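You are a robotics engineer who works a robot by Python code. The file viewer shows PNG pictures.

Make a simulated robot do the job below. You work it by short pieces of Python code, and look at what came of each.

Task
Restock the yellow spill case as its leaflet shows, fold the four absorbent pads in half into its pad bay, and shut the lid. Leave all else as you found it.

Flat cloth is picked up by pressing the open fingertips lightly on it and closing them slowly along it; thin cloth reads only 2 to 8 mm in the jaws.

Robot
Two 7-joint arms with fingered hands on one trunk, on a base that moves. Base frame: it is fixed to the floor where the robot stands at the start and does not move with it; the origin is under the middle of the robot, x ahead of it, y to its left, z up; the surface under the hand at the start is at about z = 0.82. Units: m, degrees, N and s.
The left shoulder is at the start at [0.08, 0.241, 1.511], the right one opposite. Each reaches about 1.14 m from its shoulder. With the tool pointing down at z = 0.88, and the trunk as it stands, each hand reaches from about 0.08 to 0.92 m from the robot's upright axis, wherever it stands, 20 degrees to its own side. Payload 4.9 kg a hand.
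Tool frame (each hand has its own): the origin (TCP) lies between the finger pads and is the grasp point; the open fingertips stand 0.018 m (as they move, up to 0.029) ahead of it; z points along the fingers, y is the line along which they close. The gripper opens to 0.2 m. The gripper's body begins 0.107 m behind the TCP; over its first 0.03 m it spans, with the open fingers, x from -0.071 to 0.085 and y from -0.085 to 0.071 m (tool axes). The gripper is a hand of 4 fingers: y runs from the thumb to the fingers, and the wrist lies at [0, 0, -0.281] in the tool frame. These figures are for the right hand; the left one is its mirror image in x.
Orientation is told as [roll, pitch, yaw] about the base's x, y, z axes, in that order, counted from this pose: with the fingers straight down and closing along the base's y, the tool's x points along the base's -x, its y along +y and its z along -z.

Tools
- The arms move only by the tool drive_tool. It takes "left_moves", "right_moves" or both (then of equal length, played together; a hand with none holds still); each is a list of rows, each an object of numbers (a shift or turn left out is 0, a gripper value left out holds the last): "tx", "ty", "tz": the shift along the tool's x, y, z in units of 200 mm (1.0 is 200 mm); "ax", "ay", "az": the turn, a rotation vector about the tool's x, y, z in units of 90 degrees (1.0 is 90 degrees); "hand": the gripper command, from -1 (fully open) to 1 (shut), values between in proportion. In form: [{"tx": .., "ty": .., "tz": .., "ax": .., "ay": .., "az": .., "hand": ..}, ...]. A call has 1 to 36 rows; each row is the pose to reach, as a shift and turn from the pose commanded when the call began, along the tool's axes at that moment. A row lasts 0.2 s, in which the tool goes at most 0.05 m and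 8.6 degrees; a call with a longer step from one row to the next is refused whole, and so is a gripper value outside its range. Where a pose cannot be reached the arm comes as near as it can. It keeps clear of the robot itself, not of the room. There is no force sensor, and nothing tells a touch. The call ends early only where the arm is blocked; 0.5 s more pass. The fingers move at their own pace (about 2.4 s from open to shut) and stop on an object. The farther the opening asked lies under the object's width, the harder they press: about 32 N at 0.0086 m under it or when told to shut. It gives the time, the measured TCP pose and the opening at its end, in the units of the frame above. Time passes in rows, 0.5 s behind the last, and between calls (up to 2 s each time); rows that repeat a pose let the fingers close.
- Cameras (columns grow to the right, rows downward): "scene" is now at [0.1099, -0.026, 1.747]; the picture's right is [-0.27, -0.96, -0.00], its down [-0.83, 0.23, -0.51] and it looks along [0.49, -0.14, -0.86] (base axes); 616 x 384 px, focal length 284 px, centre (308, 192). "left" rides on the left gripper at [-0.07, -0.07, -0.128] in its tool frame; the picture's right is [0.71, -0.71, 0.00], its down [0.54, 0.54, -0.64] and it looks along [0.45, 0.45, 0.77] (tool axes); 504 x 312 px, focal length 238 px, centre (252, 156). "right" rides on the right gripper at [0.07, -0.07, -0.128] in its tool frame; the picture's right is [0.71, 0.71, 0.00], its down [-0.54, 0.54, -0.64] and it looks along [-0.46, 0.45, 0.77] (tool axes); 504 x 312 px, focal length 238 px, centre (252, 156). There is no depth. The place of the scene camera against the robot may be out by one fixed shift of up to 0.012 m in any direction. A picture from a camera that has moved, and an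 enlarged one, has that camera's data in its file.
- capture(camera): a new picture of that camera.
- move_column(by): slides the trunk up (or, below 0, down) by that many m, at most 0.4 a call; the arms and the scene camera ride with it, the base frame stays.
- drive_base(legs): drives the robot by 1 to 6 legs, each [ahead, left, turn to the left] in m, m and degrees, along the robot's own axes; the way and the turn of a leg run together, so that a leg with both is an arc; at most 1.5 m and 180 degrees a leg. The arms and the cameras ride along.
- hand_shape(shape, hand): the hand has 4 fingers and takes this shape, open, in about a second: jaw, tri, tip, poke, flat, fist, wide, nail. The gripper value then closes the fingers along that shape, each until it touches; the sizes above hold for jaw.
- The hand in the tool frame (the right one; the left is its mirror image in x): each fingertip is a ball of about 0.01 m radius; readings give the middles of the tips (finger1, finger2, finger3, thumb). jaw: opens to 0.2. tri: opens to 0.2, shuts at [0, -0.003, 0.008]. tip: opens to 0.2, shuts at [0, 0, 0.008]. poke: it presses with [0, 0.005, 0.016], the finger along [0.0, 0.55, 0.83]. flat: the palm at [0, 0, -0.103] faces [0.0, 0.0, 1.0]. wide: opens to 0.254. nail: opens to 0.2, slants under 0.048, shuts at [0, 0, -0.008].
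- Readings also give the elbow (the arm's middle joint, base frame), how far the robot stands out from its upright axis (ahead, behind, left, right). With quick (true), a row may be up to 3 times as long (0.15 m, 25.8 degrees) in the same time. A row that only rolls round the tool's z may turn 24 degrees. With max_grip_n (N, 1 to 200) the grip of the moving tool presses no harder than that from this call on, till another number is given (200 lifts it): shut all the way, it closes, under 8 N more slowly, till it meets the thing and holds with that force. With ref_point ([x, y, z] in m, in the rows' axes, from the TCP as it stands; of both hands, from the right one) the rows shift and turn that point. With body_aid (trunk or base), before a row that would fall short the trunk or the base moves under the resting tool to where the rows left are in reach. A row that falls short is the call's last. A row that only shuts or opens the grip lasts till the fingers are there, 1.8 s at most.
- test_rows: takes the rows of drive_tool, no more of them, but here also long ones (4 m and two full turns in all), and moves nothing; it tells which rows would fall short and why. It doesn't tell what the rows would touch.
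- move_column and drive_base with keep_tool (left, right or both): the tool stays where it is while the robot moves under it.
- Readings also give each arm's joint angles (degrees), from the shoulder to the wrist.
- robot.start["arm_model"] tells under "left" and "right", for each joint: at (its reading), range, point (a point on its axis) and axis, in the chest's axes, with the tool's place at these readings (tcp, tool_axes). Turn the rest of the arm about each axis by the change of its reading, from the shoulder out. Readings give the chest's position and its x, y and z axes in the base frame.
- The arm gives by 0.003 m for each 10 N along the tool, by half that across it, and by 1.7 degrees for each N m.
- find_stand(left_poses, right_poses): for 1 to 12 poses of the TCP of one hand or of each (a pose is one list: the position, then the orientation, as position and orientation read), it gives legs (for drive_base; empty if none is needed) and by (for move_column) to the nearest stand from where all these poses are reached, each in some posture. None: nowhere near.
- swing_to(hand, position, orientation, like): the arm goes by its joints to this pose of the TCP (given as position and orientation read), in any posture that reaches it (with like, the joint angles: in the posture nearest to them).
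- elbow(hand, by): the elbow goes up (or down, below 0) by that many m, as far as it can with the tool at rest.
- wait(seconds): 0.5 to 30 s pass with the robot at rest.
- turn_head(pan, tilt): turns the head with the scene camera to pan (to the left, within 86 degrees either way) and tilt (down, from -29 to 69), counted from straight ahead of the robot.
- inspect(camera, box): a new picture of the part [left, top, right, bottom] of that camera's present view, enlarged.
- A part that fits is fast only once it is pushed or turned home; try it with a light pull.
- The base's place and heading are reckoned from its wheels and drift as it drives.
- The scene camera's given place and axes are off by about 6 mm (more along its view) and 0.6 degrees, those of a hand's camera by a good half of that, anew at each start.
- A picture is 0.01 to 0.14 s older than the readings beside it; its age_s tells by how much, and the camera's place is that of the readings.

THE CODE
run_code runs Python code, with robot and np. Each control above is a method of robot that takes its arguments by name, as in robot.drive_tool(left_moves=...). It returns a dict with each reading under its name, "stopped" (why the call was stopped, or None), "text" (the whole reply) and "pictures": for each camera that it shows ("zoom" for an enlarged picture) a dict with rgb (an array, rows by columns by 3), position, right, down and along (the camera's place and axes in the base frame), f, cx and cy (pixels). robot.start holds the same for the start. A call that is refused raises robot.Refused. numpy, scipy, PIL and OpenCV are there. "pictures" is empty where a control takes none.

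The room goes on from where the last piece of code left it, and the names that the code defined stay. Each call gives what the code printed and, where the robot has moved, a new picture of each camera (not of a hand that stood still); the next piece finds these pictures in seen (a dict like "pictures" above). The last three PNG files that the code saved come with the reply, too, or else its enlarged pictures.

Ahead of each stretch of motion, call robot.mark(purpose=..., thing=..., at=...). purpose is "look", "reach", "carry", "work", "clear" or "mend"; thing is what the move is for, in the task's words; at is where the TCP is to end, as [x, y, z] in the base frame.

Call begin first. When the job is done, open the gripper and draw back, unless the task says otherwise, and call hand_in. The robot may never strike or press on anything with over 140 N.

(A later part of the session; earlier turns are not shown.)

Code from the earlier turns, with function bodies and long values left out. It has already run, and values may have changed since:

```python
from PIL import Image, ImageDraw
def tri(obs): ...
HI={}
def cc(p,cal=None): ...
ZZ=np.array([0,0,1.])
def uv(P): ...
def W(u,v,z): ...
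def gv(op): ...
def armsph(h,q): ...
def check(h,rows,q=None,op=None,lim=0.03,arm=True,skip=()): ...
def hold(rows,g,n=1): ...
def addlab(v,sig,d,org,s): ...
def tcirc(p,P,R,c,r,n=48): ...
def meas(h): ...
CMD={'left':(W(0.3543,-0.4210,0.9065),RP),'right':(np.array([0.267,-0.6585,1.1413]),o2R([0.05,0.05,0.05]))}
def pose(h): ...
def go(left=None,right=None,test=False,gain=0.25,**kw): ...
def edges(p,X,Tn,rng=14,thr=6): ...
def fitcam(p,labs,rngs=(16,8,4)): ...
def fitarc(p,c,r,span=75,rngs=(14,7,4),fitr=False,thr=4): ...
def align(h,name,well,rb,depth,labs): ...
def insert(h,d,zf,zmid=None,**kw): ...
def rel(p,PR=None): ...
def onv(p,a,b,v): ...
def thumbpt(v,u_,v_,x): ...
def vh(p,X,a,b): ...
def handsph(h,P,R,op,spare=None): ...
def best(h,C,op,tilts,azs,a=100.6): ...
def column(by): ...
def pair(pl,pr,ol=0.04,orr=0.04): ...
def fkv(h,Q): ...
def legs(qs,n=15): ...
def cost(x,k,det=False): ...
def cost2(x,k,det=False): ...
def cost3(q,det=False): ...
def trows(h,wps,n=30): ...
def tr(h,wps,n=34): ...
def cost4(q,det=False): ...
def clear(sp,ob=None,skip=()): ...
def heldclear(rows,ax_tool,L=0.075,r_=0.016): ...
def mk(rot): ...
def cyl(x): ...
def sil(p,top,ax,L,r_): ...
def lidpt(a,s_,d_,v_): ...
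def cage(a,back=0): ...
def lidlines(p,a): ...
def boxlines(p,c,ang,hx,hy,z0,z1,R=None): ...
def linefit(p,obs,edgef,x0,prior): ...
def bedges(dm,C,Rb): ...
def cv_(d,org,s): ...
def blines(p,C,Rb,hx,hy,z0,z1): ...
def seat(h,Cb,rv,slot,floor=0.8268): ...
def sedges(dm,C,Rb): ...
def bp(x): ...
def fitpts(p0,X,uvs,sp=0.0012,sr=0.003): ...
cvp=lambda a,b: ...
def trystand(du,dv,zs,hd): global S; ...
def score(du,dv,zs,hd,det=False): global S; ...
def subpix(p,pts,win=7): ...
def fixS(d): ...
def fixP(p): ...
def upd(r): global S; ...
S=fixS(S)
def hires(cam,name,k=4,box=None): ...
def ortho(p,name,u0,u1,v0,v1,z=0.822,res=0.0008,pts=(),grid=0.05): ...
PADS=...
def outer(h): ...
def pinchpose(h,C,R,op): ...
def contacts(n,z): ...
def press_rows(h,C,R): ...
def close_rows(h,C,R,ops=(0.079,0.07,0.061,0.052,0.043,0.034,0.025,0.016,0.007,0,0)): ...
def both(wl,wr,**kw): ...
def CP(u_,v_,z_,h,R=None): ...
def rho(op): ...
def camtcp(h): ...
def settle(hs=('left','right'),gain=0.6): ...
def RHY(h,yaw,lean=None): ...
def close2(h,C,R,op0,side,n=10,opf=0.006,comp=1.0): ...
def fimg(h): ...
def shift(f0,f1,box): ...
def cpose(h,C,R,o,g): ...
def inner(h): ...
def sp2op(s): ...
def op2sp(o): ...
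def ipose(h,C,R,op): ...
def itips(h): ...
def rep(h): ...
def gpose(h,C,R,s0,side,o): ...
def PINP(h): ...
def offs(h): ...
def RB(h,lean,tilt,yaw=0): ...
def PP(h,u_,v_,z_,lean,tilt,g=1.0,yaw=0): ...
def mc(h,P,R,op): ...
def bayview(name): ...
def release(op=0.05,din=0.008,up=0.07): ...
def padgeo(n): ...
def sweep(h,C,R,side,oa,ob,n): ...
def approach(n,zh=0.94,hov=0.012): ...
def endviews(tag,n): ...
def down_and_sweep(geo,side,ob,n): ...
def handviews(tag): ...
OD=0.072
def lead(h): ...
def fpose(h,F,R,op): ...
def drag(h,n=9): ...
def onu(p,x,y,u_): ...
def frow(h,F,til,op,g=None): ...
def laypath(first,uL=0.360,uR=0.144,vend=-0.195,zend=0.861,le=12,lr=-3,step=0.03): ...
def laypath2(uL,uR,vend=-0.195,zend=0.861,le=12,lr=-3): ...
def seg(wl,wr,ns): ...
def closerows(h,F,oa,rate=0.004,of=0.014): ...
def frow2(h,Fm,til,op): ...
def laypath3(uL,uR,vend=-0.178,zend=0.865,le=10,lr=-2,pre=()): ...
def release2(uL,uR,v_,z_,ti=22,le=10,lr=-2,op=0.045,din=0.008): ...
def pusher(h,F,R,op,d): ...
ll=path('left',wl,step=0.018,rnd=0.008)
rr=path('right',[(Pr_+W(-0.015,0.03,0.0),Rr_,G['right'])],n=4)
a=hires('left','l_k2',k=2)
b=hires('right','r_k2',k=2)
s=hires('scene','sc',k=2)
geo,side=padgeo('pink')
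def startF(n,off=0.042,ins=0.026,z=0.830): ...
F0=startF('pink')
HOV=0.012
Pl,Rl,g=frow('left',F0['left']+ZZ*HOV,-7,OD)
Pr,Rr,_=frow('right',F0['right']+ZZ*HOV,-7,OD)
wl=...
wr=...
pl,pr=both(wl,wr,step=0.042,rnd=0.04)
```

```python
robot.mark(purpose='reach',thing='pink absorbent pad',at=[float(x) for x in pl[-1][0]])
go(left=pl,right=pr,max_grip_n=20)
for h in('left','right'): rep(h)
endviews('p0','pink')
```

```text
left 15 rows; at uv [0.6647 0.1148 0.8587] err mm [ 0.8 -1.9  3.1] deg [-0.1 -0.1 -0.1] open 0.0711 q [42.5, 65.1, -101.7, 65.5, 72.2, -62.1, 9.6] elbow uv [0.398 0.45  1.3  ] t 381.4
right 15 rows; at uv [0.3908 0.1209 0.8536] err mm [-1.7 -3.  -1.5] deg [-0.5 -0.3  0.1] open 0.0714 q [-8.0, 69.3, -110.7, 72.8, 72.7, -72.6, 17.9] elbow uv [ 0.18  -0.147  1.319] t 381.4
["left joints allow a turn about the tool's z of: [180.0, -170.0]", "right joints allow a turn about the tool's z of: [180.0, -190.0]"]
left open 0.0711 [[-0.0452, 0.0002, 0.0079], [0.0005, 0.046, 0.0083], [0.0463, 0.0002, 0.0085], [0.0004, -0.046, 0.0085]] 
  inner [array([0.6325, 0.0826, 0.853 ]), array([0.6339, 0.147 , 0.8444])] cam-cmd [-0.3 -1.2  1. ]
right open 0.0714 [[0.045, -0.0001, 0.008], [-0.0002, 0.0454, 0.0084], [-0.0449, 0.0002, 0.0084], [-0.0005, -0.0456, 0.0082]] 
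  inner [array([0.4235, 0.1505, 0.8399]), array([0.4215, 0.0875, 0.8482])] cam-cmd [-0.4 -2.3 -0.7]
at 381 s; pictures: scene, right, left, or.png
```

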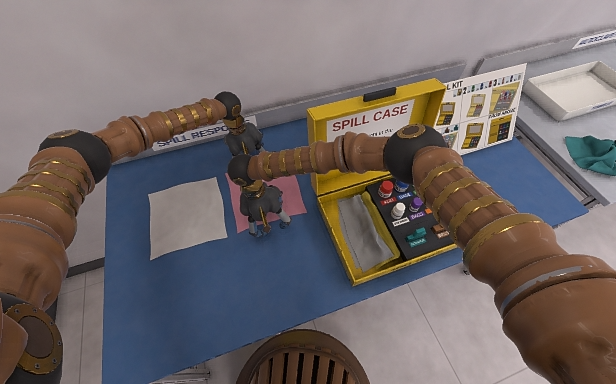

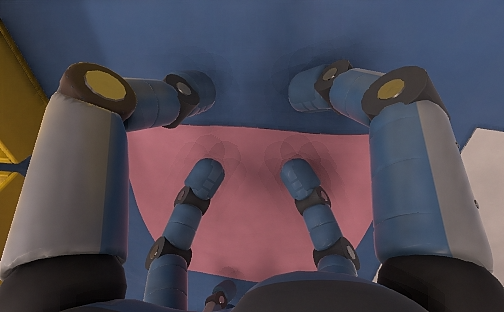

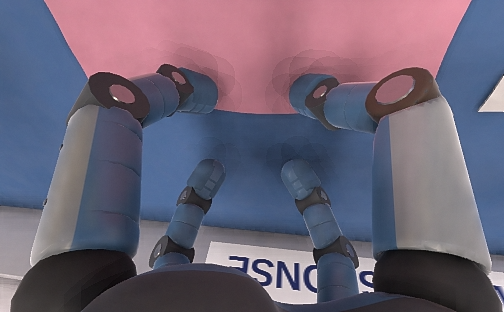

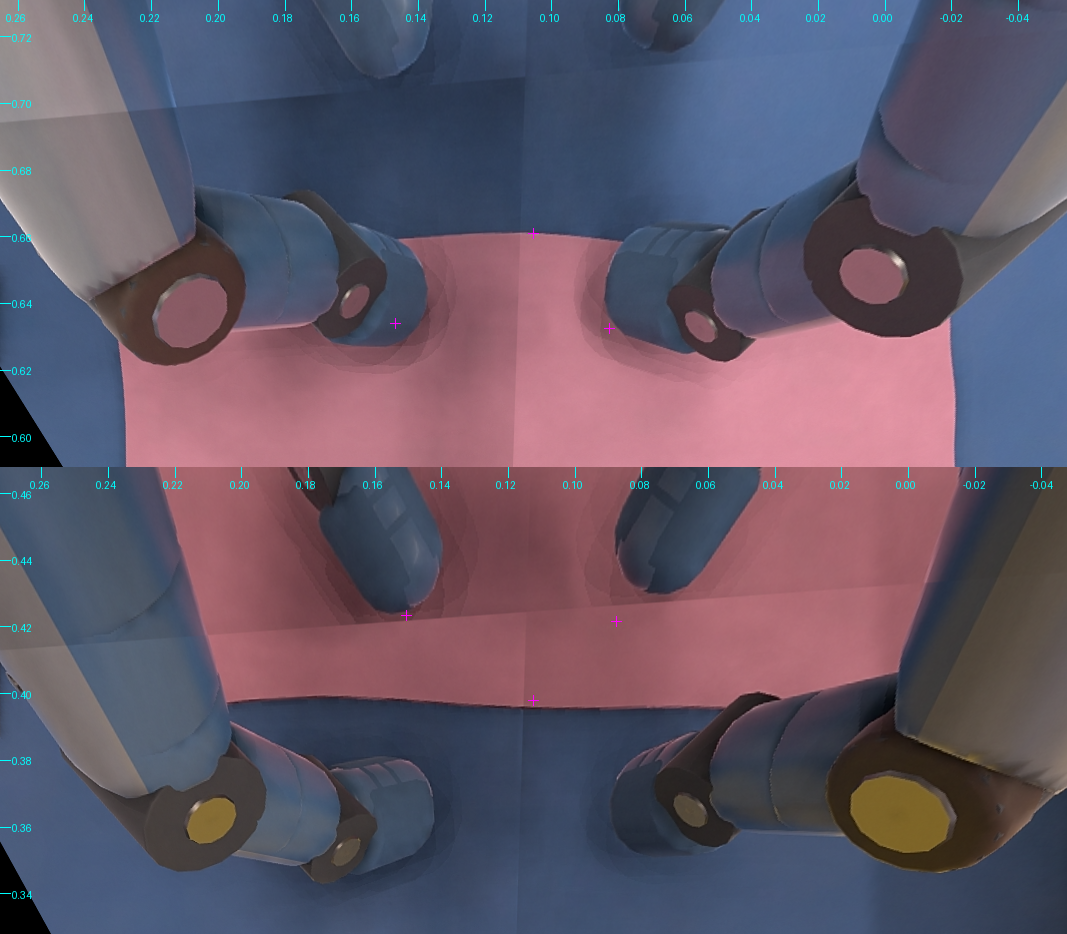

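```python
for h in('left','right'): print(h,uv(CMD[h][0]),uv(meas(h)[0]),uv(camtcp(h)))
```

```text
left [0.6642 0.1162 0.8564] [0.6647 0.1148 0.8587] [0.6639 0.115  0.8574]
right [0.3921 0.1231 0.8548] [0.3908 0.1209 0.8536] [0.3916 0.1208 0.854 ]
at 381 s; pictures: none, as the robot has not moved
```

```python
settle(gain=0.8)
def dragrows(h,F,L,til=-7,op=OD,sp=0.0095):
    rows=[frow(h,F+ZZ*0.005,til,op),frow(h,F+ZZ*0.001,til,op),frow(h,F,til,op)]
    n=int(np.ceil(L/sp));ts=np.r_[0.5,np.arange(1,n+1)+0.5,n+1]/(n+1)
    return rows+[frow(h,F+side*L*t,til,op) for t in ts]
L=0.055
rows={h:dragrows(h,F0[h],L) for h in F0}
F1={h:F0[h]+side*L for h in F0}
robot.mark(purpose='work',thing='pink absorbent pad',at=[float(x) for x in rows['left'][-1][0]])
go(left=rows['left'],right=rows['right'],gain=0)
for h in('left','right'): rep(h)
handviews('p1')
```

```text
left cam-cmd [-0.3 -1.2  1. ] read-cmd [ 0.6 -1.4  2.3]
right cam-cmd [-0.4 -2.3 -0.7] read-cmd [-1.2 -2.2 -1.2]
left 11 rows; at uv [0.6627 0.0654 0.8445] err mm [0.2 3.7 0.9] deg [ 0.6  0.5 -0.3] open 0.0711 q [34.5, 64.3, -100.1, 57.9, 73.5, -61.7, 9.5] elbow uv [0.403 0.391 1.288] t 384.1
right 11 rows; at uv [0.3914 0.0709 0.8443] err mm [0.4 2.1 1.2] deg [-0.2 -0.3  0.2] open 0.0714 q [-2.7, 69.2, -112.6, 74.9, 71.6, -71.1, 15.4] elbow uv [ 0.171 -0.181  1.32 ] t 384.1
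["left joints allow a turn about the tool's z of: [180.0, -170.0]", "right joints allow a turn about the tool's z of: [180.0, -180.0]"]
left open 0.0711 [[-0.0452, 0.0002, 0.0079], [0.0005, 0.046, 0.0083], [0.0463, 0.0002, 0.0085], [-0.0001, -0.0448, 0.0078]] 
  inner [array([0.6303, 0.0335, 0.8387]), array([0.6324, 0.0968, 0.8318])] cam-cmd [0.7 1.8 1.1]
right open 0.0714 [[0.045, -0.0001, 0.008], [-0.0029, 0.0438, 0.008], [-0.0449, 0.0002, 0.0084], [-0.0005, -0.0456, 0.0082]] 
  inner [array([0.4247, 0.0977, 0.8315]), array([0.4221, 0.0376, 0.8388])] cam-cmd [-1.3  0.8  0.8]
at 384 s; pictures: scene, right, left, hands.png
```

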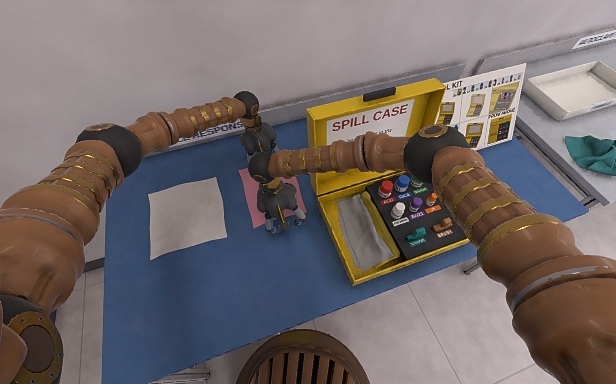

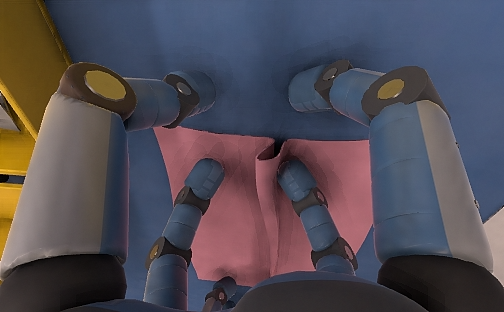

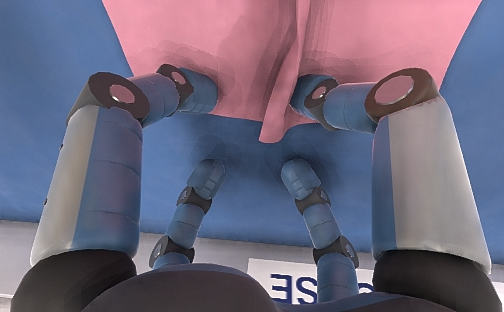

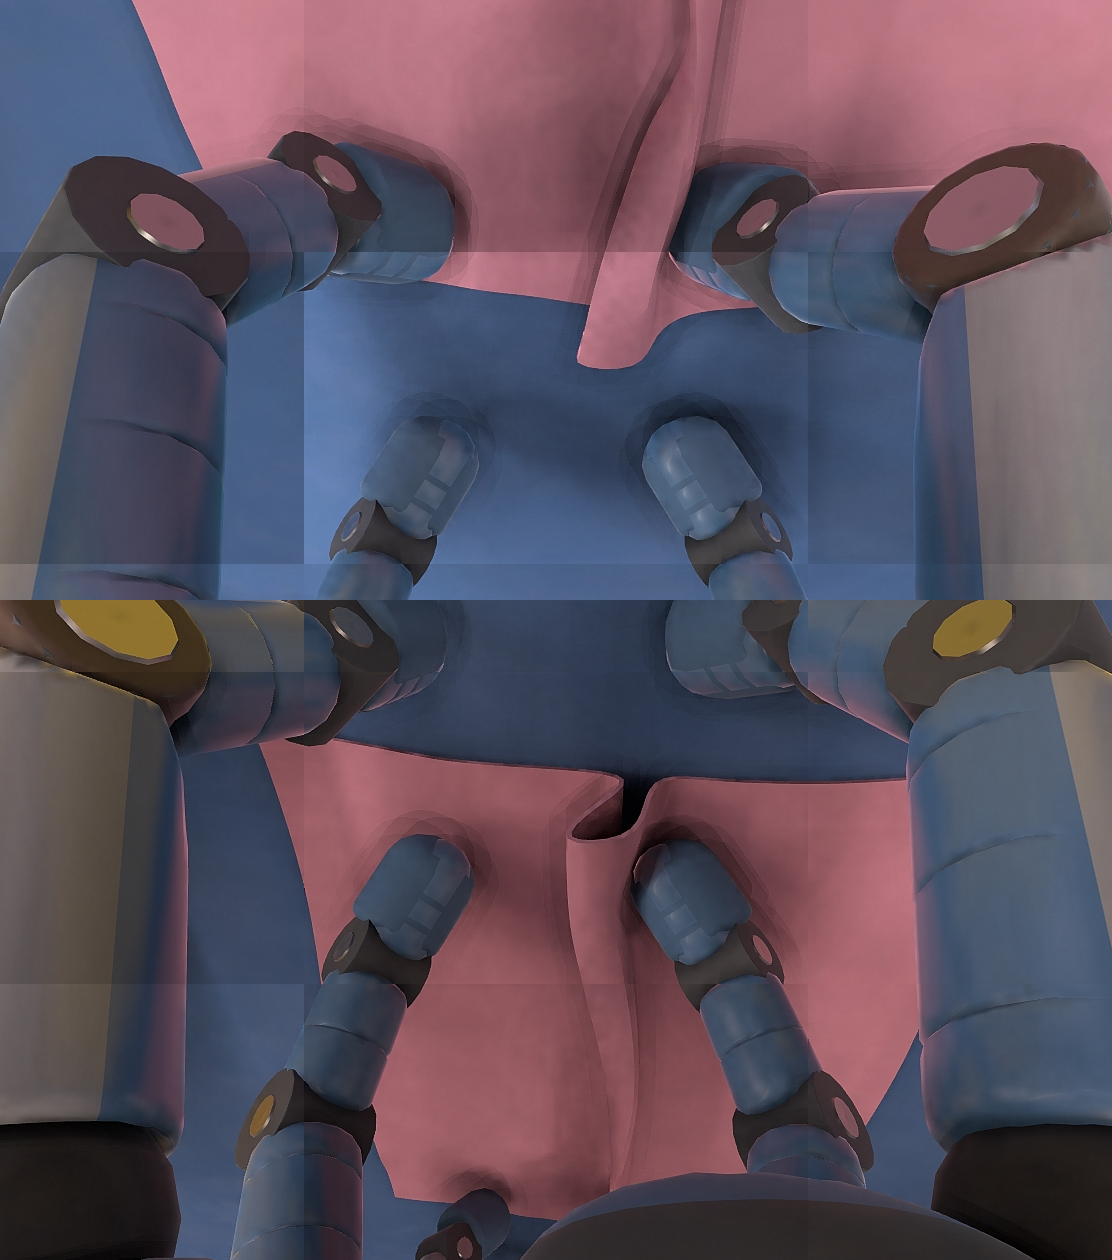

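```python
rows={}
for h in F1:
    r=closerows(h,F1[h],OD)
    rows[h]=[(P+side*0.007*min(1,(i+1)/4),R,g) for i,(P,R,g) in enumerate(r)]
    print([round((1-g)*0.1,3) for P,R,g in r])
F2={h:F1[h]+side*0.007 for h in F1}
robot.mark(purpose='work',thing='pink absorbent pad',at=[float(x) for x in rows['left'][-1][0]])
go(left=rows['left'],right=rows['right'],gain=0,max_grip_n=3)
for h in('left','right'): rep(h)
handviews('p2')
```

```text
[np.float64(0.068), np.float64(0.064), np.float64(0.06), np.float64(0.057), np.float64(0.053), np.float64(0.049), np.float64(0.045), np.float64(0.041), np.float64(0.037), np.float64(0.033), np.float64(0.029), np.float64(0.026), np.float64(0.022), np.float64(0.018), np.float64(0.014), 0.0]
[np.float64(0.068), np.float64(0.064), np.float64(0.06), np.float64(0.057), np.float64(0.053), np.float64(0.049), np.float64(0.045), np.float64(0.041), np.float64(0.037), np.float64(0.033), np.float64(0.029), np.float64(0.026), np.float64(0.022), np.float64(0.018), np.float64(0.014), 0.0]
left 16 rows; at uv [0.6405 0.0774 0.8427] err mm [-1.9  2.1  0.7] deg [ 0.3  0.2 -0.1] open 0.0199 q [38.2, 63.7, -101.7, 64.4, 70.4, -62.5, 13.5] elbow uv [0.4   0.417 1.285] t 387.8
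right 16 rows; at uv [0.413  0.0843 0.8439] err mm [1.2 2.8 2. ] deg [-0.4  0.   0.1] open 0.016 q [-5.7, 68.9, -110.9, 69.3, 73.8, -70.6, 12.1] elbow uv [ 0.174 -0.16   1.315] t 387.8
["left joints allow a turn about the tool's z of: [180.0, -170.0]", "right joints allow a turn about the tool's z of: [180.0, -180.0]"]
left open 0.0199 [[-0.0193, -0.0008, 0.0091], [0.0007, 0.0193, 0.0096], [0.018, 0.0004, 0.0087], [-0.0001, -0.0211, 0.0082]] 
  inner [array([0.6263, 0.0638, 0.8342]), array([0.6263, 0.0916, 0.8323])] cam-cmd [-2.2  1.7 -0.2]
right open 0.016 [[0.0145, -0.0003, 0.006], [0.0008, 0.0157, 0.0069], [-0.016, -0.0005, 0.0074], [0.0002, -0.0153, 0.0078]] 
  inner [array([0.4235, 0.0948, 0.8353]), array([0.4234, 0.0715, 0.8374])] cam-cmd [-0.8  1.9  1.2]
at 388 s; pictures: scene, right, left, hands.png
```

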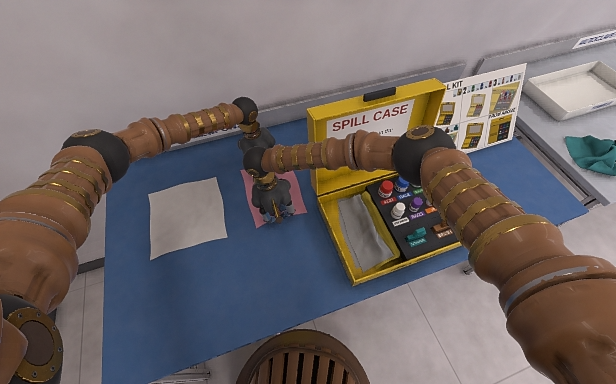

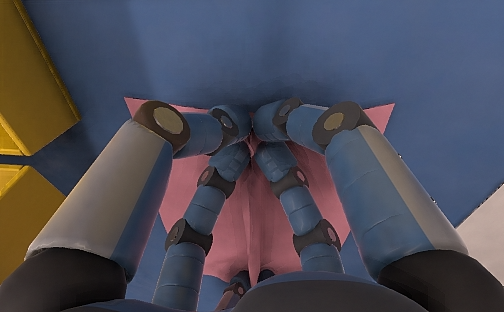

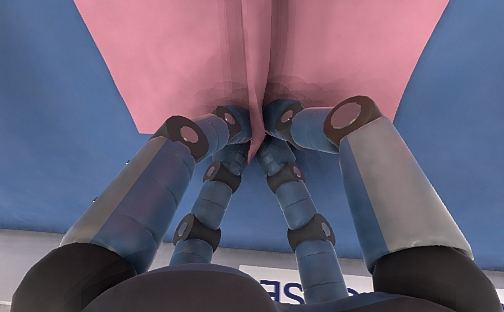

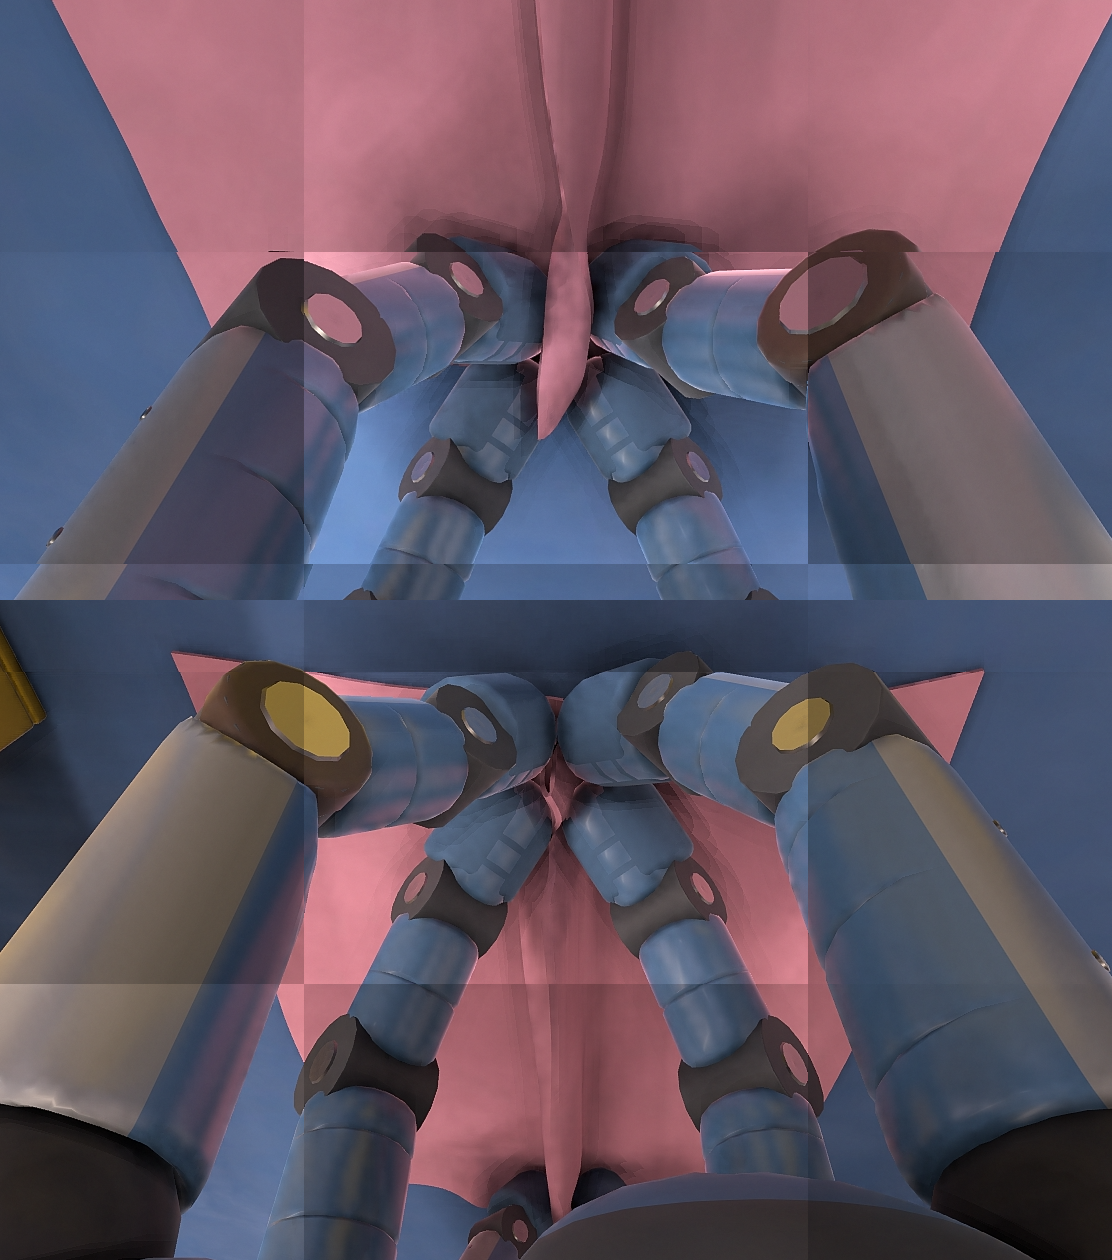

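```python
rows={}
for h in('left','right'):
    P,R=pose(h)
    rows[h]=[(P+ZZ*z,R,1.0) for z in(0.0005,0.001,0.003,0.008,0.016,0.026,0.036,0.044,0.048)]
robot.mark(purpose='carry',thing='pink absorbent pad',at=[float(x) for x in rows['left'][-1][0]])
go(left=rows['left'],right=rows['right'],gain=0.25,max_grip_n=6)
for h in('left','right'): rep(h)
handviews('p3')
```

```text
left 9 rows; at uv [0.6423 0.076  0.8885] err mm [-0.1  0.7 -1.5] deg [-0.   0.1 -0.2] open 0.0064 q [40.4, 67.1, -101.3, 70.4, 71.2, -65.5, 16.2] elbow uv [0.408 0.436 1.311] t 390.8
right 9 rows; at uv [0.4124 0.0839 0.8905] err mm [0.5 2.4 0.6] deg [-0.3 -0.   0.1] open 0.0139 q [-3.6, 72.5, -109.8, 75.3, 75.1, -73.8, 14.3] elbow uv [ 0.182 -0.18   1.344] t 390.8
["left joints allow a turn about the tool's z of: [190.0, -170.0]", "right joints allow a turn about the tool's z of: [190.0, -180.0]"]
left open 0.0064 [[-0.0092, -0.002, 0.0117], [0.0003, 0.0084, 0.0125], [0.0136, -0.0052, 0.0095], [0.0005, -0.0189, 0.0084]] 
  inner [array([0.6348, 0.0699, 0.877 ]), array([0.6301, 0.0891, 0.878 ])] cam-cmd [-1.1  0.7 -2.8]
right open 0.0139 [[0.0143, 0.0014, 0.006], [0.0018, 0.0146, 0.0064], [-0.0122, -0.0015, 0.0062], [-0.0002, -0.0126, 0.0064]] 
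  inner [array([0.4214, 0.0944, 0.8825]), array([0.4194, 0.0733, 0.8851])] cam-cmd [-0.1  0.8  0.8]
at 391 s; pictures: scene, right, left, hands.png
```

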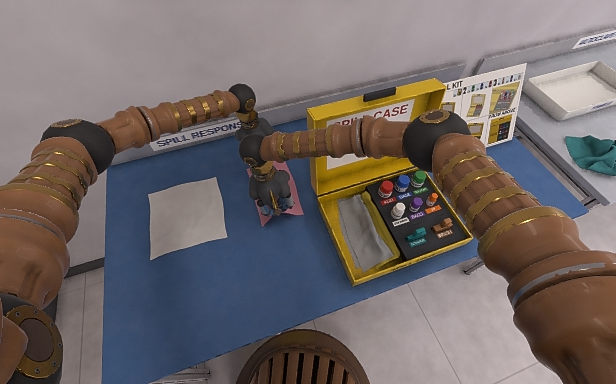

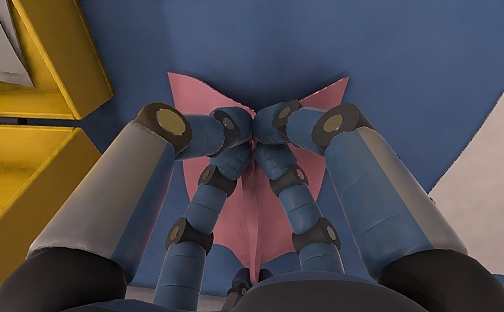

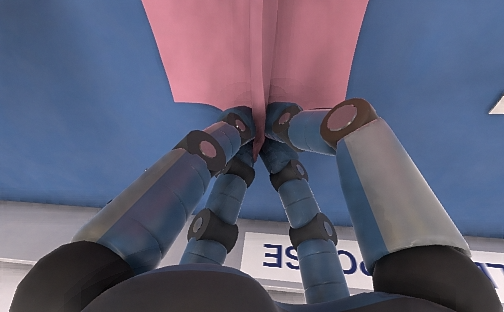

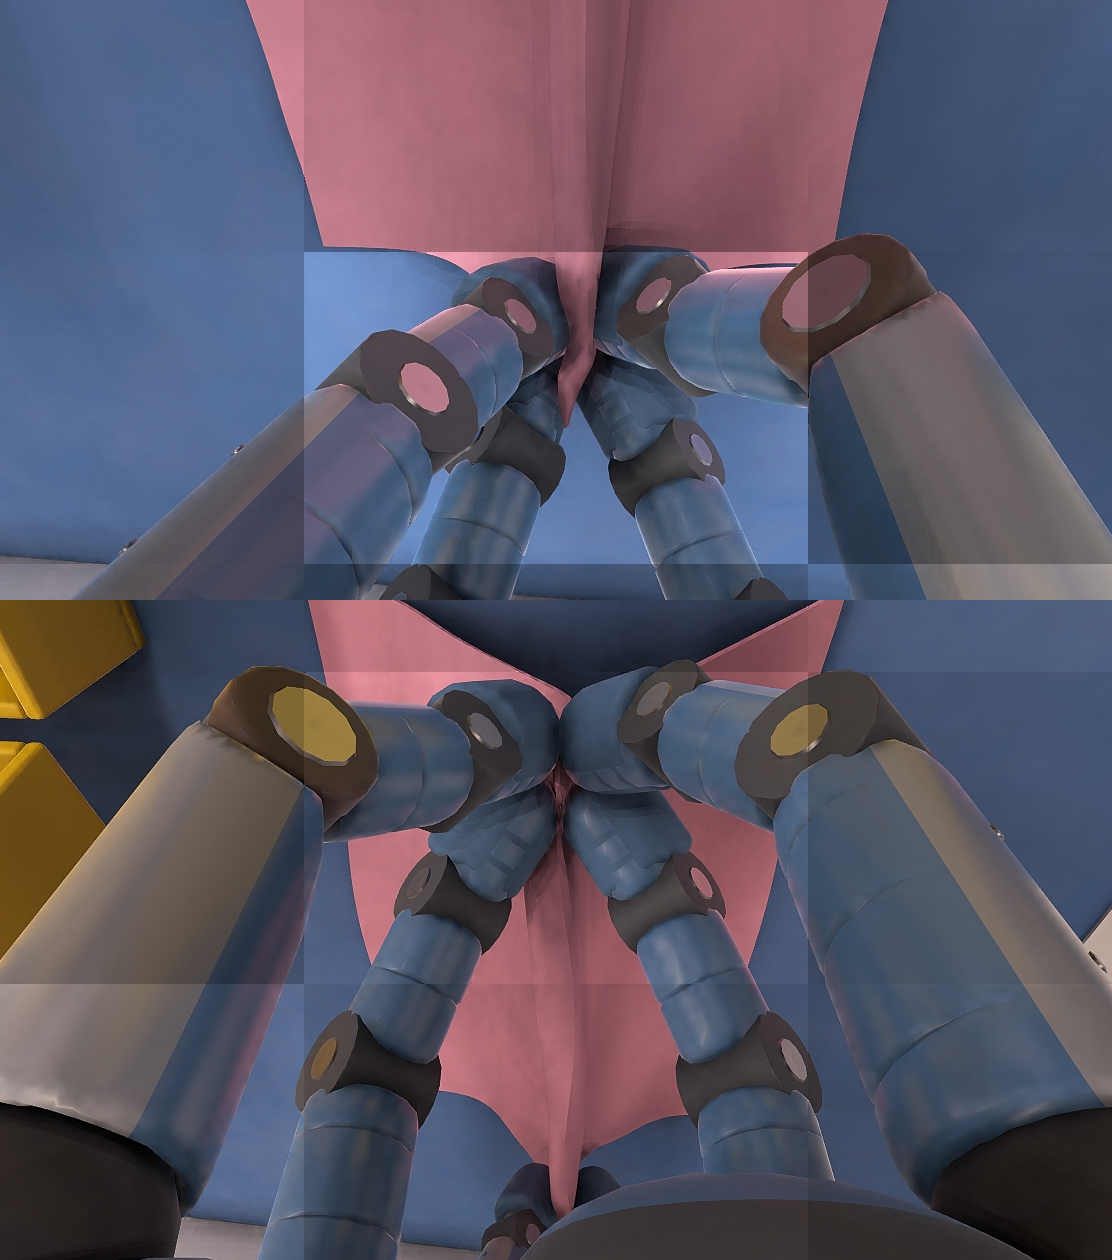

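```python
s=hires('scene','bay0',k=6,box=[325,180,425,290]);Image.fromarray(s['rgb']).save('bay.png')
ortho(cc(s),'or',0.08,0.42,-0.28,-0.03,z=0.835,res=0.0004,grid=0.02)
OFF={h:offs(h) for h in('left','right')};print(OFF)
pL,pR=uv(PINP('left')),uv(PINP('right'));print(pL,pR)
uL,uR=0.354,0.148
pre=[(0.083,0.925,5,-2,0,0.255,0.255),(0.085,0.945,7,-2,0,0.12,0.12),(0.075,0.94,9,-1,0,-0.002,0.002)]
pl,pr=laypath3(uL,uR,vend=-0.178,zend=0.868,pre=pre)
check('left',pl,op=0.012,lim=0.035);check('right',pr,op=0.012,lim=0.035);pair(pl,pr,0.012,0.012)
for a,b in zip(pl,pr): 
    x=uv(a[0]+a[1]@OFF['left']);y=uv(b[0]+b[1]@OFF['right']);print(x.round(3),y.round(3),round(float(np.linalg.norm(x-y)),3))
```

```text
{'left': array([-0.0044, -0.0105,  0.01  ]), 'right': array([-0.0052,  0.0065,  0.0063])}
[0.6324 0.0795 0.8775] [0.4204 0.0839 0.8838]
left 29 rows; close: {'lid_L': (0.02, 23), 'lid_B': (0.022, 28), 'cL': (0.017, 22), 'cB': (0.017, 26)} ik err 0.0 q [  2.  63. -98.  69.  58. -82.  56.] elbow [0.35 0.18 1.28]
right 29 rows; close: {'cL': (0.013, 22), 'cF': (0.01, 27)} ik err 0.0 q [  46.   84. -135.  116.   66.  -50.    6.] elbow [-0.06 -0.45  1.42]
arms apart (0.027, 26)
[0.628 0.08  0.888] [0.416 0.082 0.893] 0.212
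[0.62  0.081 0.904] [0.409 0.083 0.909] 0.21
[0.608 0.083 0.921] [0.397 0.083 0.925] 0.211
[0.589 0.083 0.928] [0.377 0.083 0.929] 0.212
[0.569 0.084 0.931] [0.357 0.084 0.932] 0.211
[0.548 0.084 0.934] [0.337 0.084 0.935] 0.211
[0.528 0.084 0.937] [0.317 0.084 0.938] 0.211
[0.507 0.085 0.94 ] [0.297 0.085 0.941] 0.21
[0.487 0.085 0.943] [0.277 0.085 0.944] 0.21
[0.466 0.084 0.945] [0.257 0.084 0.944] 0.21
[0.446 0.083 0.944] [0.236 0.082 0.944] 0.209
[0.425 0.081 0.943] [0.216 0.081 0.943] 0.209
[0.404 0.079 0.942] [0.196 0.079 0.942] 0.208
[0.384 0.078 0.941] [0.176 0.077 0.941] 0.208
[0.363 0.076 0.94 ] [0.156 0.074 0.94 ] 0.207
[0.352 0.061 0.936] [0.15  0.056 0.935] 0.202
[0.351 0.041 0.931] [0.149 0.037 0.93 ] 0.202
[0.351 0.022 0.925] [0.149 0.017 0.924] 0.202
[0.35  0.002 0.92 ] [ 0.148 -0.002  0.919] 0.202
[ 0.35  -0.018  0.914] [ 0.148 -0.021  0.913] 0.202
[ 0.35  -0.038  0.908] [ 0.148 -0.041  0.907] 0.202
[ 0.351 -0.057  0.902] [ 0.148 -0.06   0.901] 0.203
[ 0.351 -0.077  0.895] [ 0.148 -0.079  0.894] 0.203
[ 0.352 -0.095  0.886] [ 0.148 -0.097  0.885] 0.204
[ 0.353 -0.113  0.876] [ 0.148 -0.115  0.875] 0.205
[ 0.354 -0.133  0.871] [ 0.148 -0.134  0.87 ] 0.206
[ 0.354 -0.153  0.869] [ 0.148 -0.154  0.869] 0.206
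[ 0.354 -0.169  0.869] [ 0.148 -0.169  0.868] 0.206
[ 0.354 -0.178  0.868] [ 0.148 -0.178  0.868] 0.206
at 391 s; pictures: or.png
```

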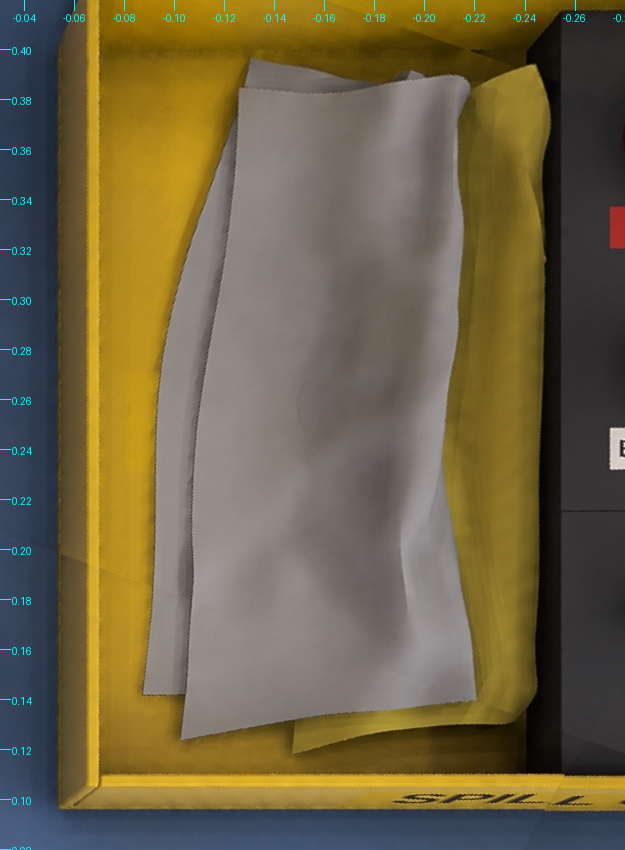

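```python
way=[(0.083,0.925,5,-2,0,0.255,0.255),(0.085,0.945,7,-2,0,0.12,0.118),(0.07,0.945,9,-1,0,-0.002,-0.002)]
pl,pr=both([PP('left',uL+d,v_,z_,a,ti) for v_,z_,a,b,ti,d,e in way],[PP('right',uR+e,v_,z_,b,ti) for v_,z_,a,b,ti,d,e in way],step=0.024,rnd=0.02)
robot.mark(purpose='carry',thing='pink absorbent pad',at=[float(x) for x in PP('left',uL,-0.178,0.868,10,6)[0]])
go(left=pl,right=pr)
for h in('left','right'): rep(h)
handviews('p4')
```

```text
left 15 rows; at uv [0.359  0.064  0.9561] err mm [-1.7 -1.7 -0.5] deg [0.1 0.3 0.2] open 0.0057 q [44.2, 68.1, -112.1, 118.4, 51.6, -85.4, 64.0] elbow uv [0.404 0.465 1.309] t 394.4
right 15 rows; at uv [0.1401 0.0694 0.9515] err mm [2.3 0.3 0.1] deg [0.1 0.1 0.1] open 0.0139 q [18.6, 74.3, -120.5, 127.3, 59.2, -77.1, 44.0] elbow uv [ 0.098 -0.324  1.35 ] t 394.4
["left joints allow a turn about the tool's z of: [260.0, -150.0]", "right joints allow a turn about the tool's z of: [160.0, -240.0]"]
left open 0.0057 [[-0.0092, -0.002, 0.0117], [0.0003, 0.0084, 0.0125], [0.0136, -0.0052, 0.0095], [0.0005, -0.0189, 0.0084]] 
  inner [array([0.353 , 0.059 , 0.9433]), array([0.3474, 0.0777, 0.9459])] cam-cmd [-0.3 -0.1 -2.2]
right open 0.0139 [[0.0143, 0.0014, 0.006], [0.0016, 0.0141, 0.0062], [-0.0122, -0.0015, 0.0062], [-0.0002, -0.0126, 0.0064]] 
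  inner [array([0.1488, 0.0805, 0.9452]), array([0.1475, 0.0597, 0.9451])] cam-cmd [-0.   0.1  1.7]
at 395 s; pictures: scene, right, left, hands.png
```

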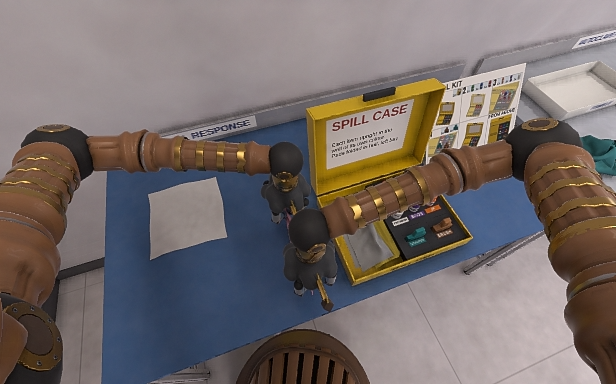

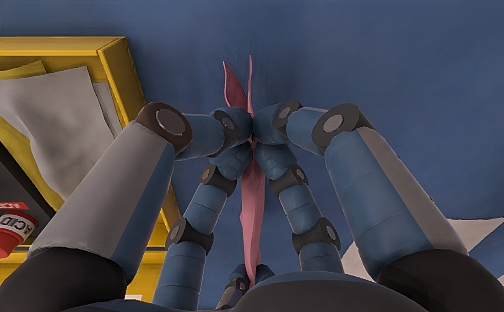

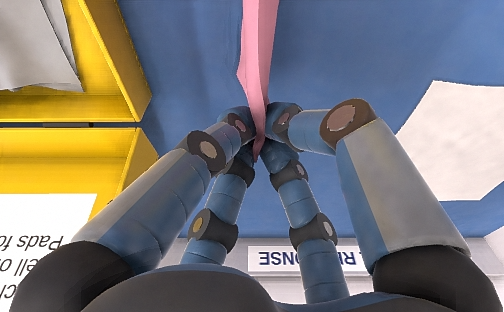

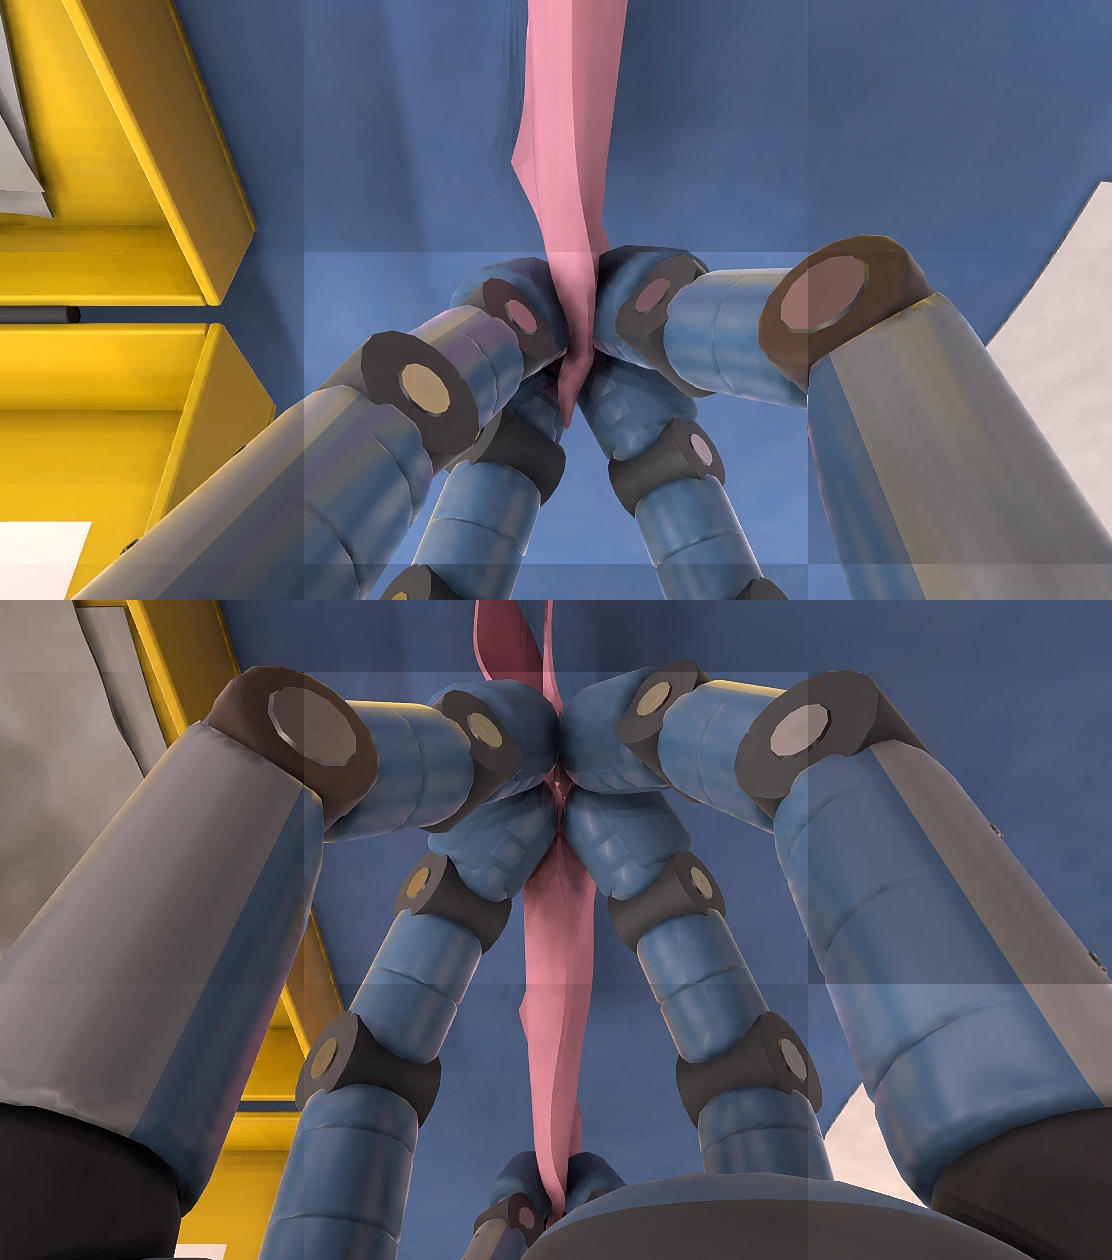

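```python
a=hires('right','r_bay',k=4,box=[0,40,180,260]);Image.fromarray(a['rgb']).save('rb.png')
b=hires('left','l_bay',k=4,box=[0,0,160,130]);Image.fromarray(b['rgb']).save('lb.png')
print(a['rgb'].shape,b['rgb'].shape, HI['bay0']['rgb'].shape)
Image.fromarray(HI['bay0']['rgb']).save('bay.png')
```

```text
(1248, 2016, 3) (1248, 2016, 3) (2304, 3696, 3)
at 395 s; pictures: none, as the robot has not moved
```

```python
Image.fromarray(a['rgb'][160:1040,0:720]).save('rb.png')
Image.fromarray(b['rgb'][0:520,0:640]).save('lb.png')
Image.fromarray(HI['bay0']['rgb'][1080:1740,1950:2550]).save('bay.png')
```

```text
at 395 s; pictures: rb.png, lb.png, bay.png
```

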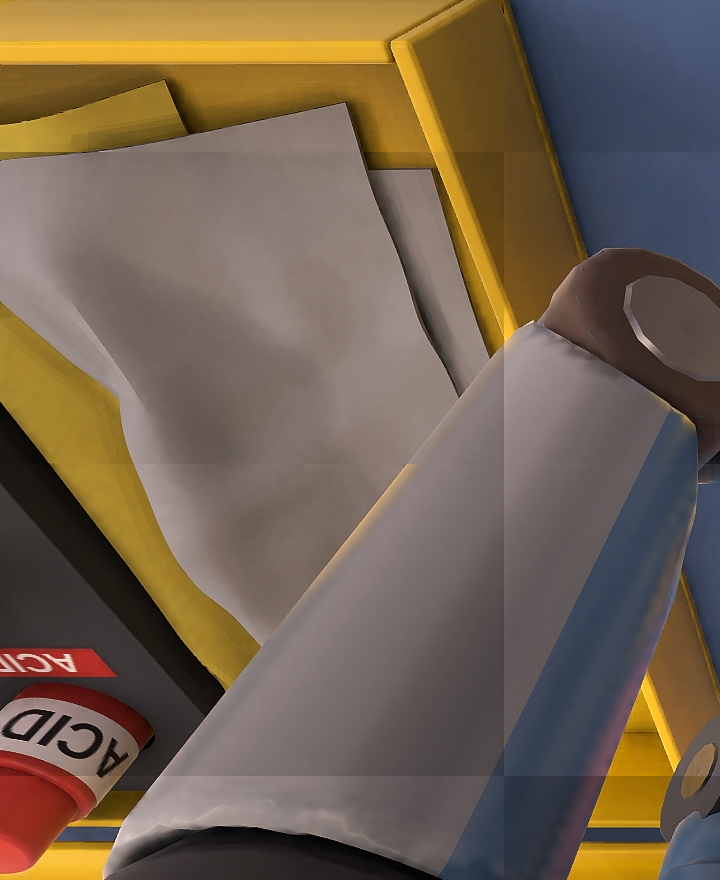

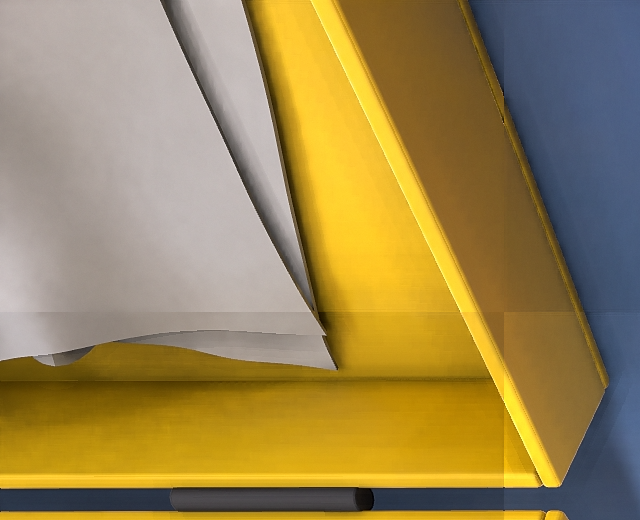

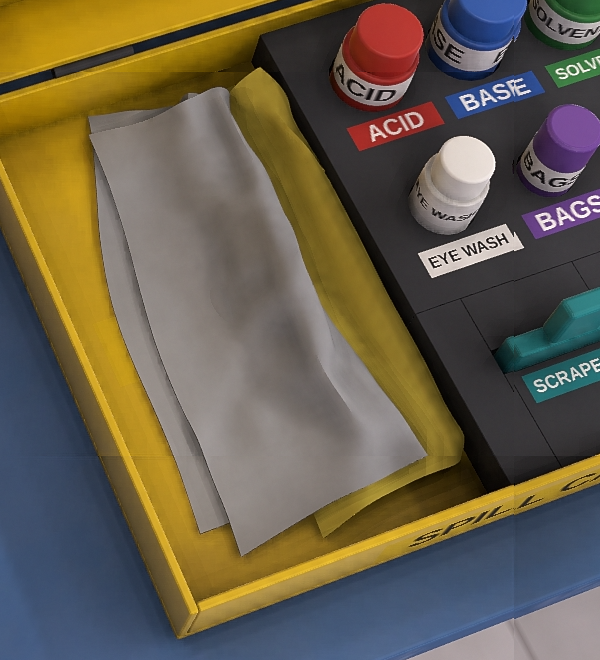

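```python
ra=rel(a,meas('right'));sc=cc(HI['bay0'])
for nm,(x,y),(x2,y2) in(('grey top',(345,103),(242,556)),('grey bot',(433,169),(200,532)),('yellow',(165,80),(324,537))):
    X,r=tri([(ra,x,y+160),(sc,x2+1950,y2+1080)]);print(nm,uv(X),r)
OFF={h:offs(h) for h in('left','right')}
pl,pr=laypath3(uL,uR,vend=-0.178,zend=0.870)
check('left',pl,op=0.012,lim=0.02);check('right',pr,op=0.012,lim=0.02)
robot.mark(purpose='carry',thing='pink absorbent pad',at=[float(x) for x in pl[-1][0]])
go(left=pl,right=pr)
for h in('left','right'): rep(h)
handviews('p5')
```

```text
grey top [ 0.1257 -0.1035  0.8307] [0.0006, 0.0006]
grey bot [ 0.1448 -0.0889  0.8284] [0.0001, 0.0001]
yellow [ 0.121  -0.1499  0.8272] [0.0005, 0.0005]
left 14 rows; close: {'cL': (0.018, 7), 'cB': (0.018, 13)} ik err 0.0 q [  2.  64. -98.  70.  58. -82.  57.] elbow [0.35 0.18 1.28]
right 14 rows; close: {'cL': (0.013, 7), 'cF': (0.011, 13)} ik err 0.0 q [  45.   84. -135.  116.   67.  -50.    7.] elbow [-0.06 -0.45  1.42]
left 14 rows; at uv [ 0.3623 -0.1824  0.8808] err mm [-0.2  1.1 -0.4] deg [-0.1 -0.4  0.1] open 0.0057 q [3.9, 63.6, -99.0, 72.4, 57.5, -82.0, 57.9] elbow uv [0.348 0.187 1.284] t 398.7
right 14 rows; at uv [ 0.1384 -0.1793  0.8756] err mm [-1.6  0.  -0.8] deg [-0.1  0.  -0. ] open 0.0139 q [47.1, 82.0, -133.3, 117.2, 64.7, -53.8, 6.8] elbow uv [-0.078 -0.461  1.399] t 398.7
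["left joints allow a turn about the tool's z of: [230.0, -140.0]", "right joints allow a turn about the tool's z of: [220.0, -190.0]"]
left open 0.0057 [[-0.0092, -0.002, 0.0117], [0.0, 0.0086, 0.0124], [0.0136, -0.0052, 0.0095], [0.0005, -0.0189, 0.0084]] 
  inner [array([ 0.3567, -0.1862,  0.8674]), array([ 0.351 , -0.1677,  0.8716])] cam-cmd [ 0.9  1.4 -1. ]
right open 0.0139 [[0.0143, 0.0014, 0.006], [0.0016, 0.0141, 0.0062], [-0.0122, -0.0015, 0.0062], [-0.0002, -0.0126, 0.0064]] 
  inner [array([ 0.147 , -0.1676,  0.8703]), array([ 0.1458, -0.1883,  0.8682])] cam-cmd [0.1 0.3 1.8]
at 399 s; pictures: scene, right, left, hands.png
```

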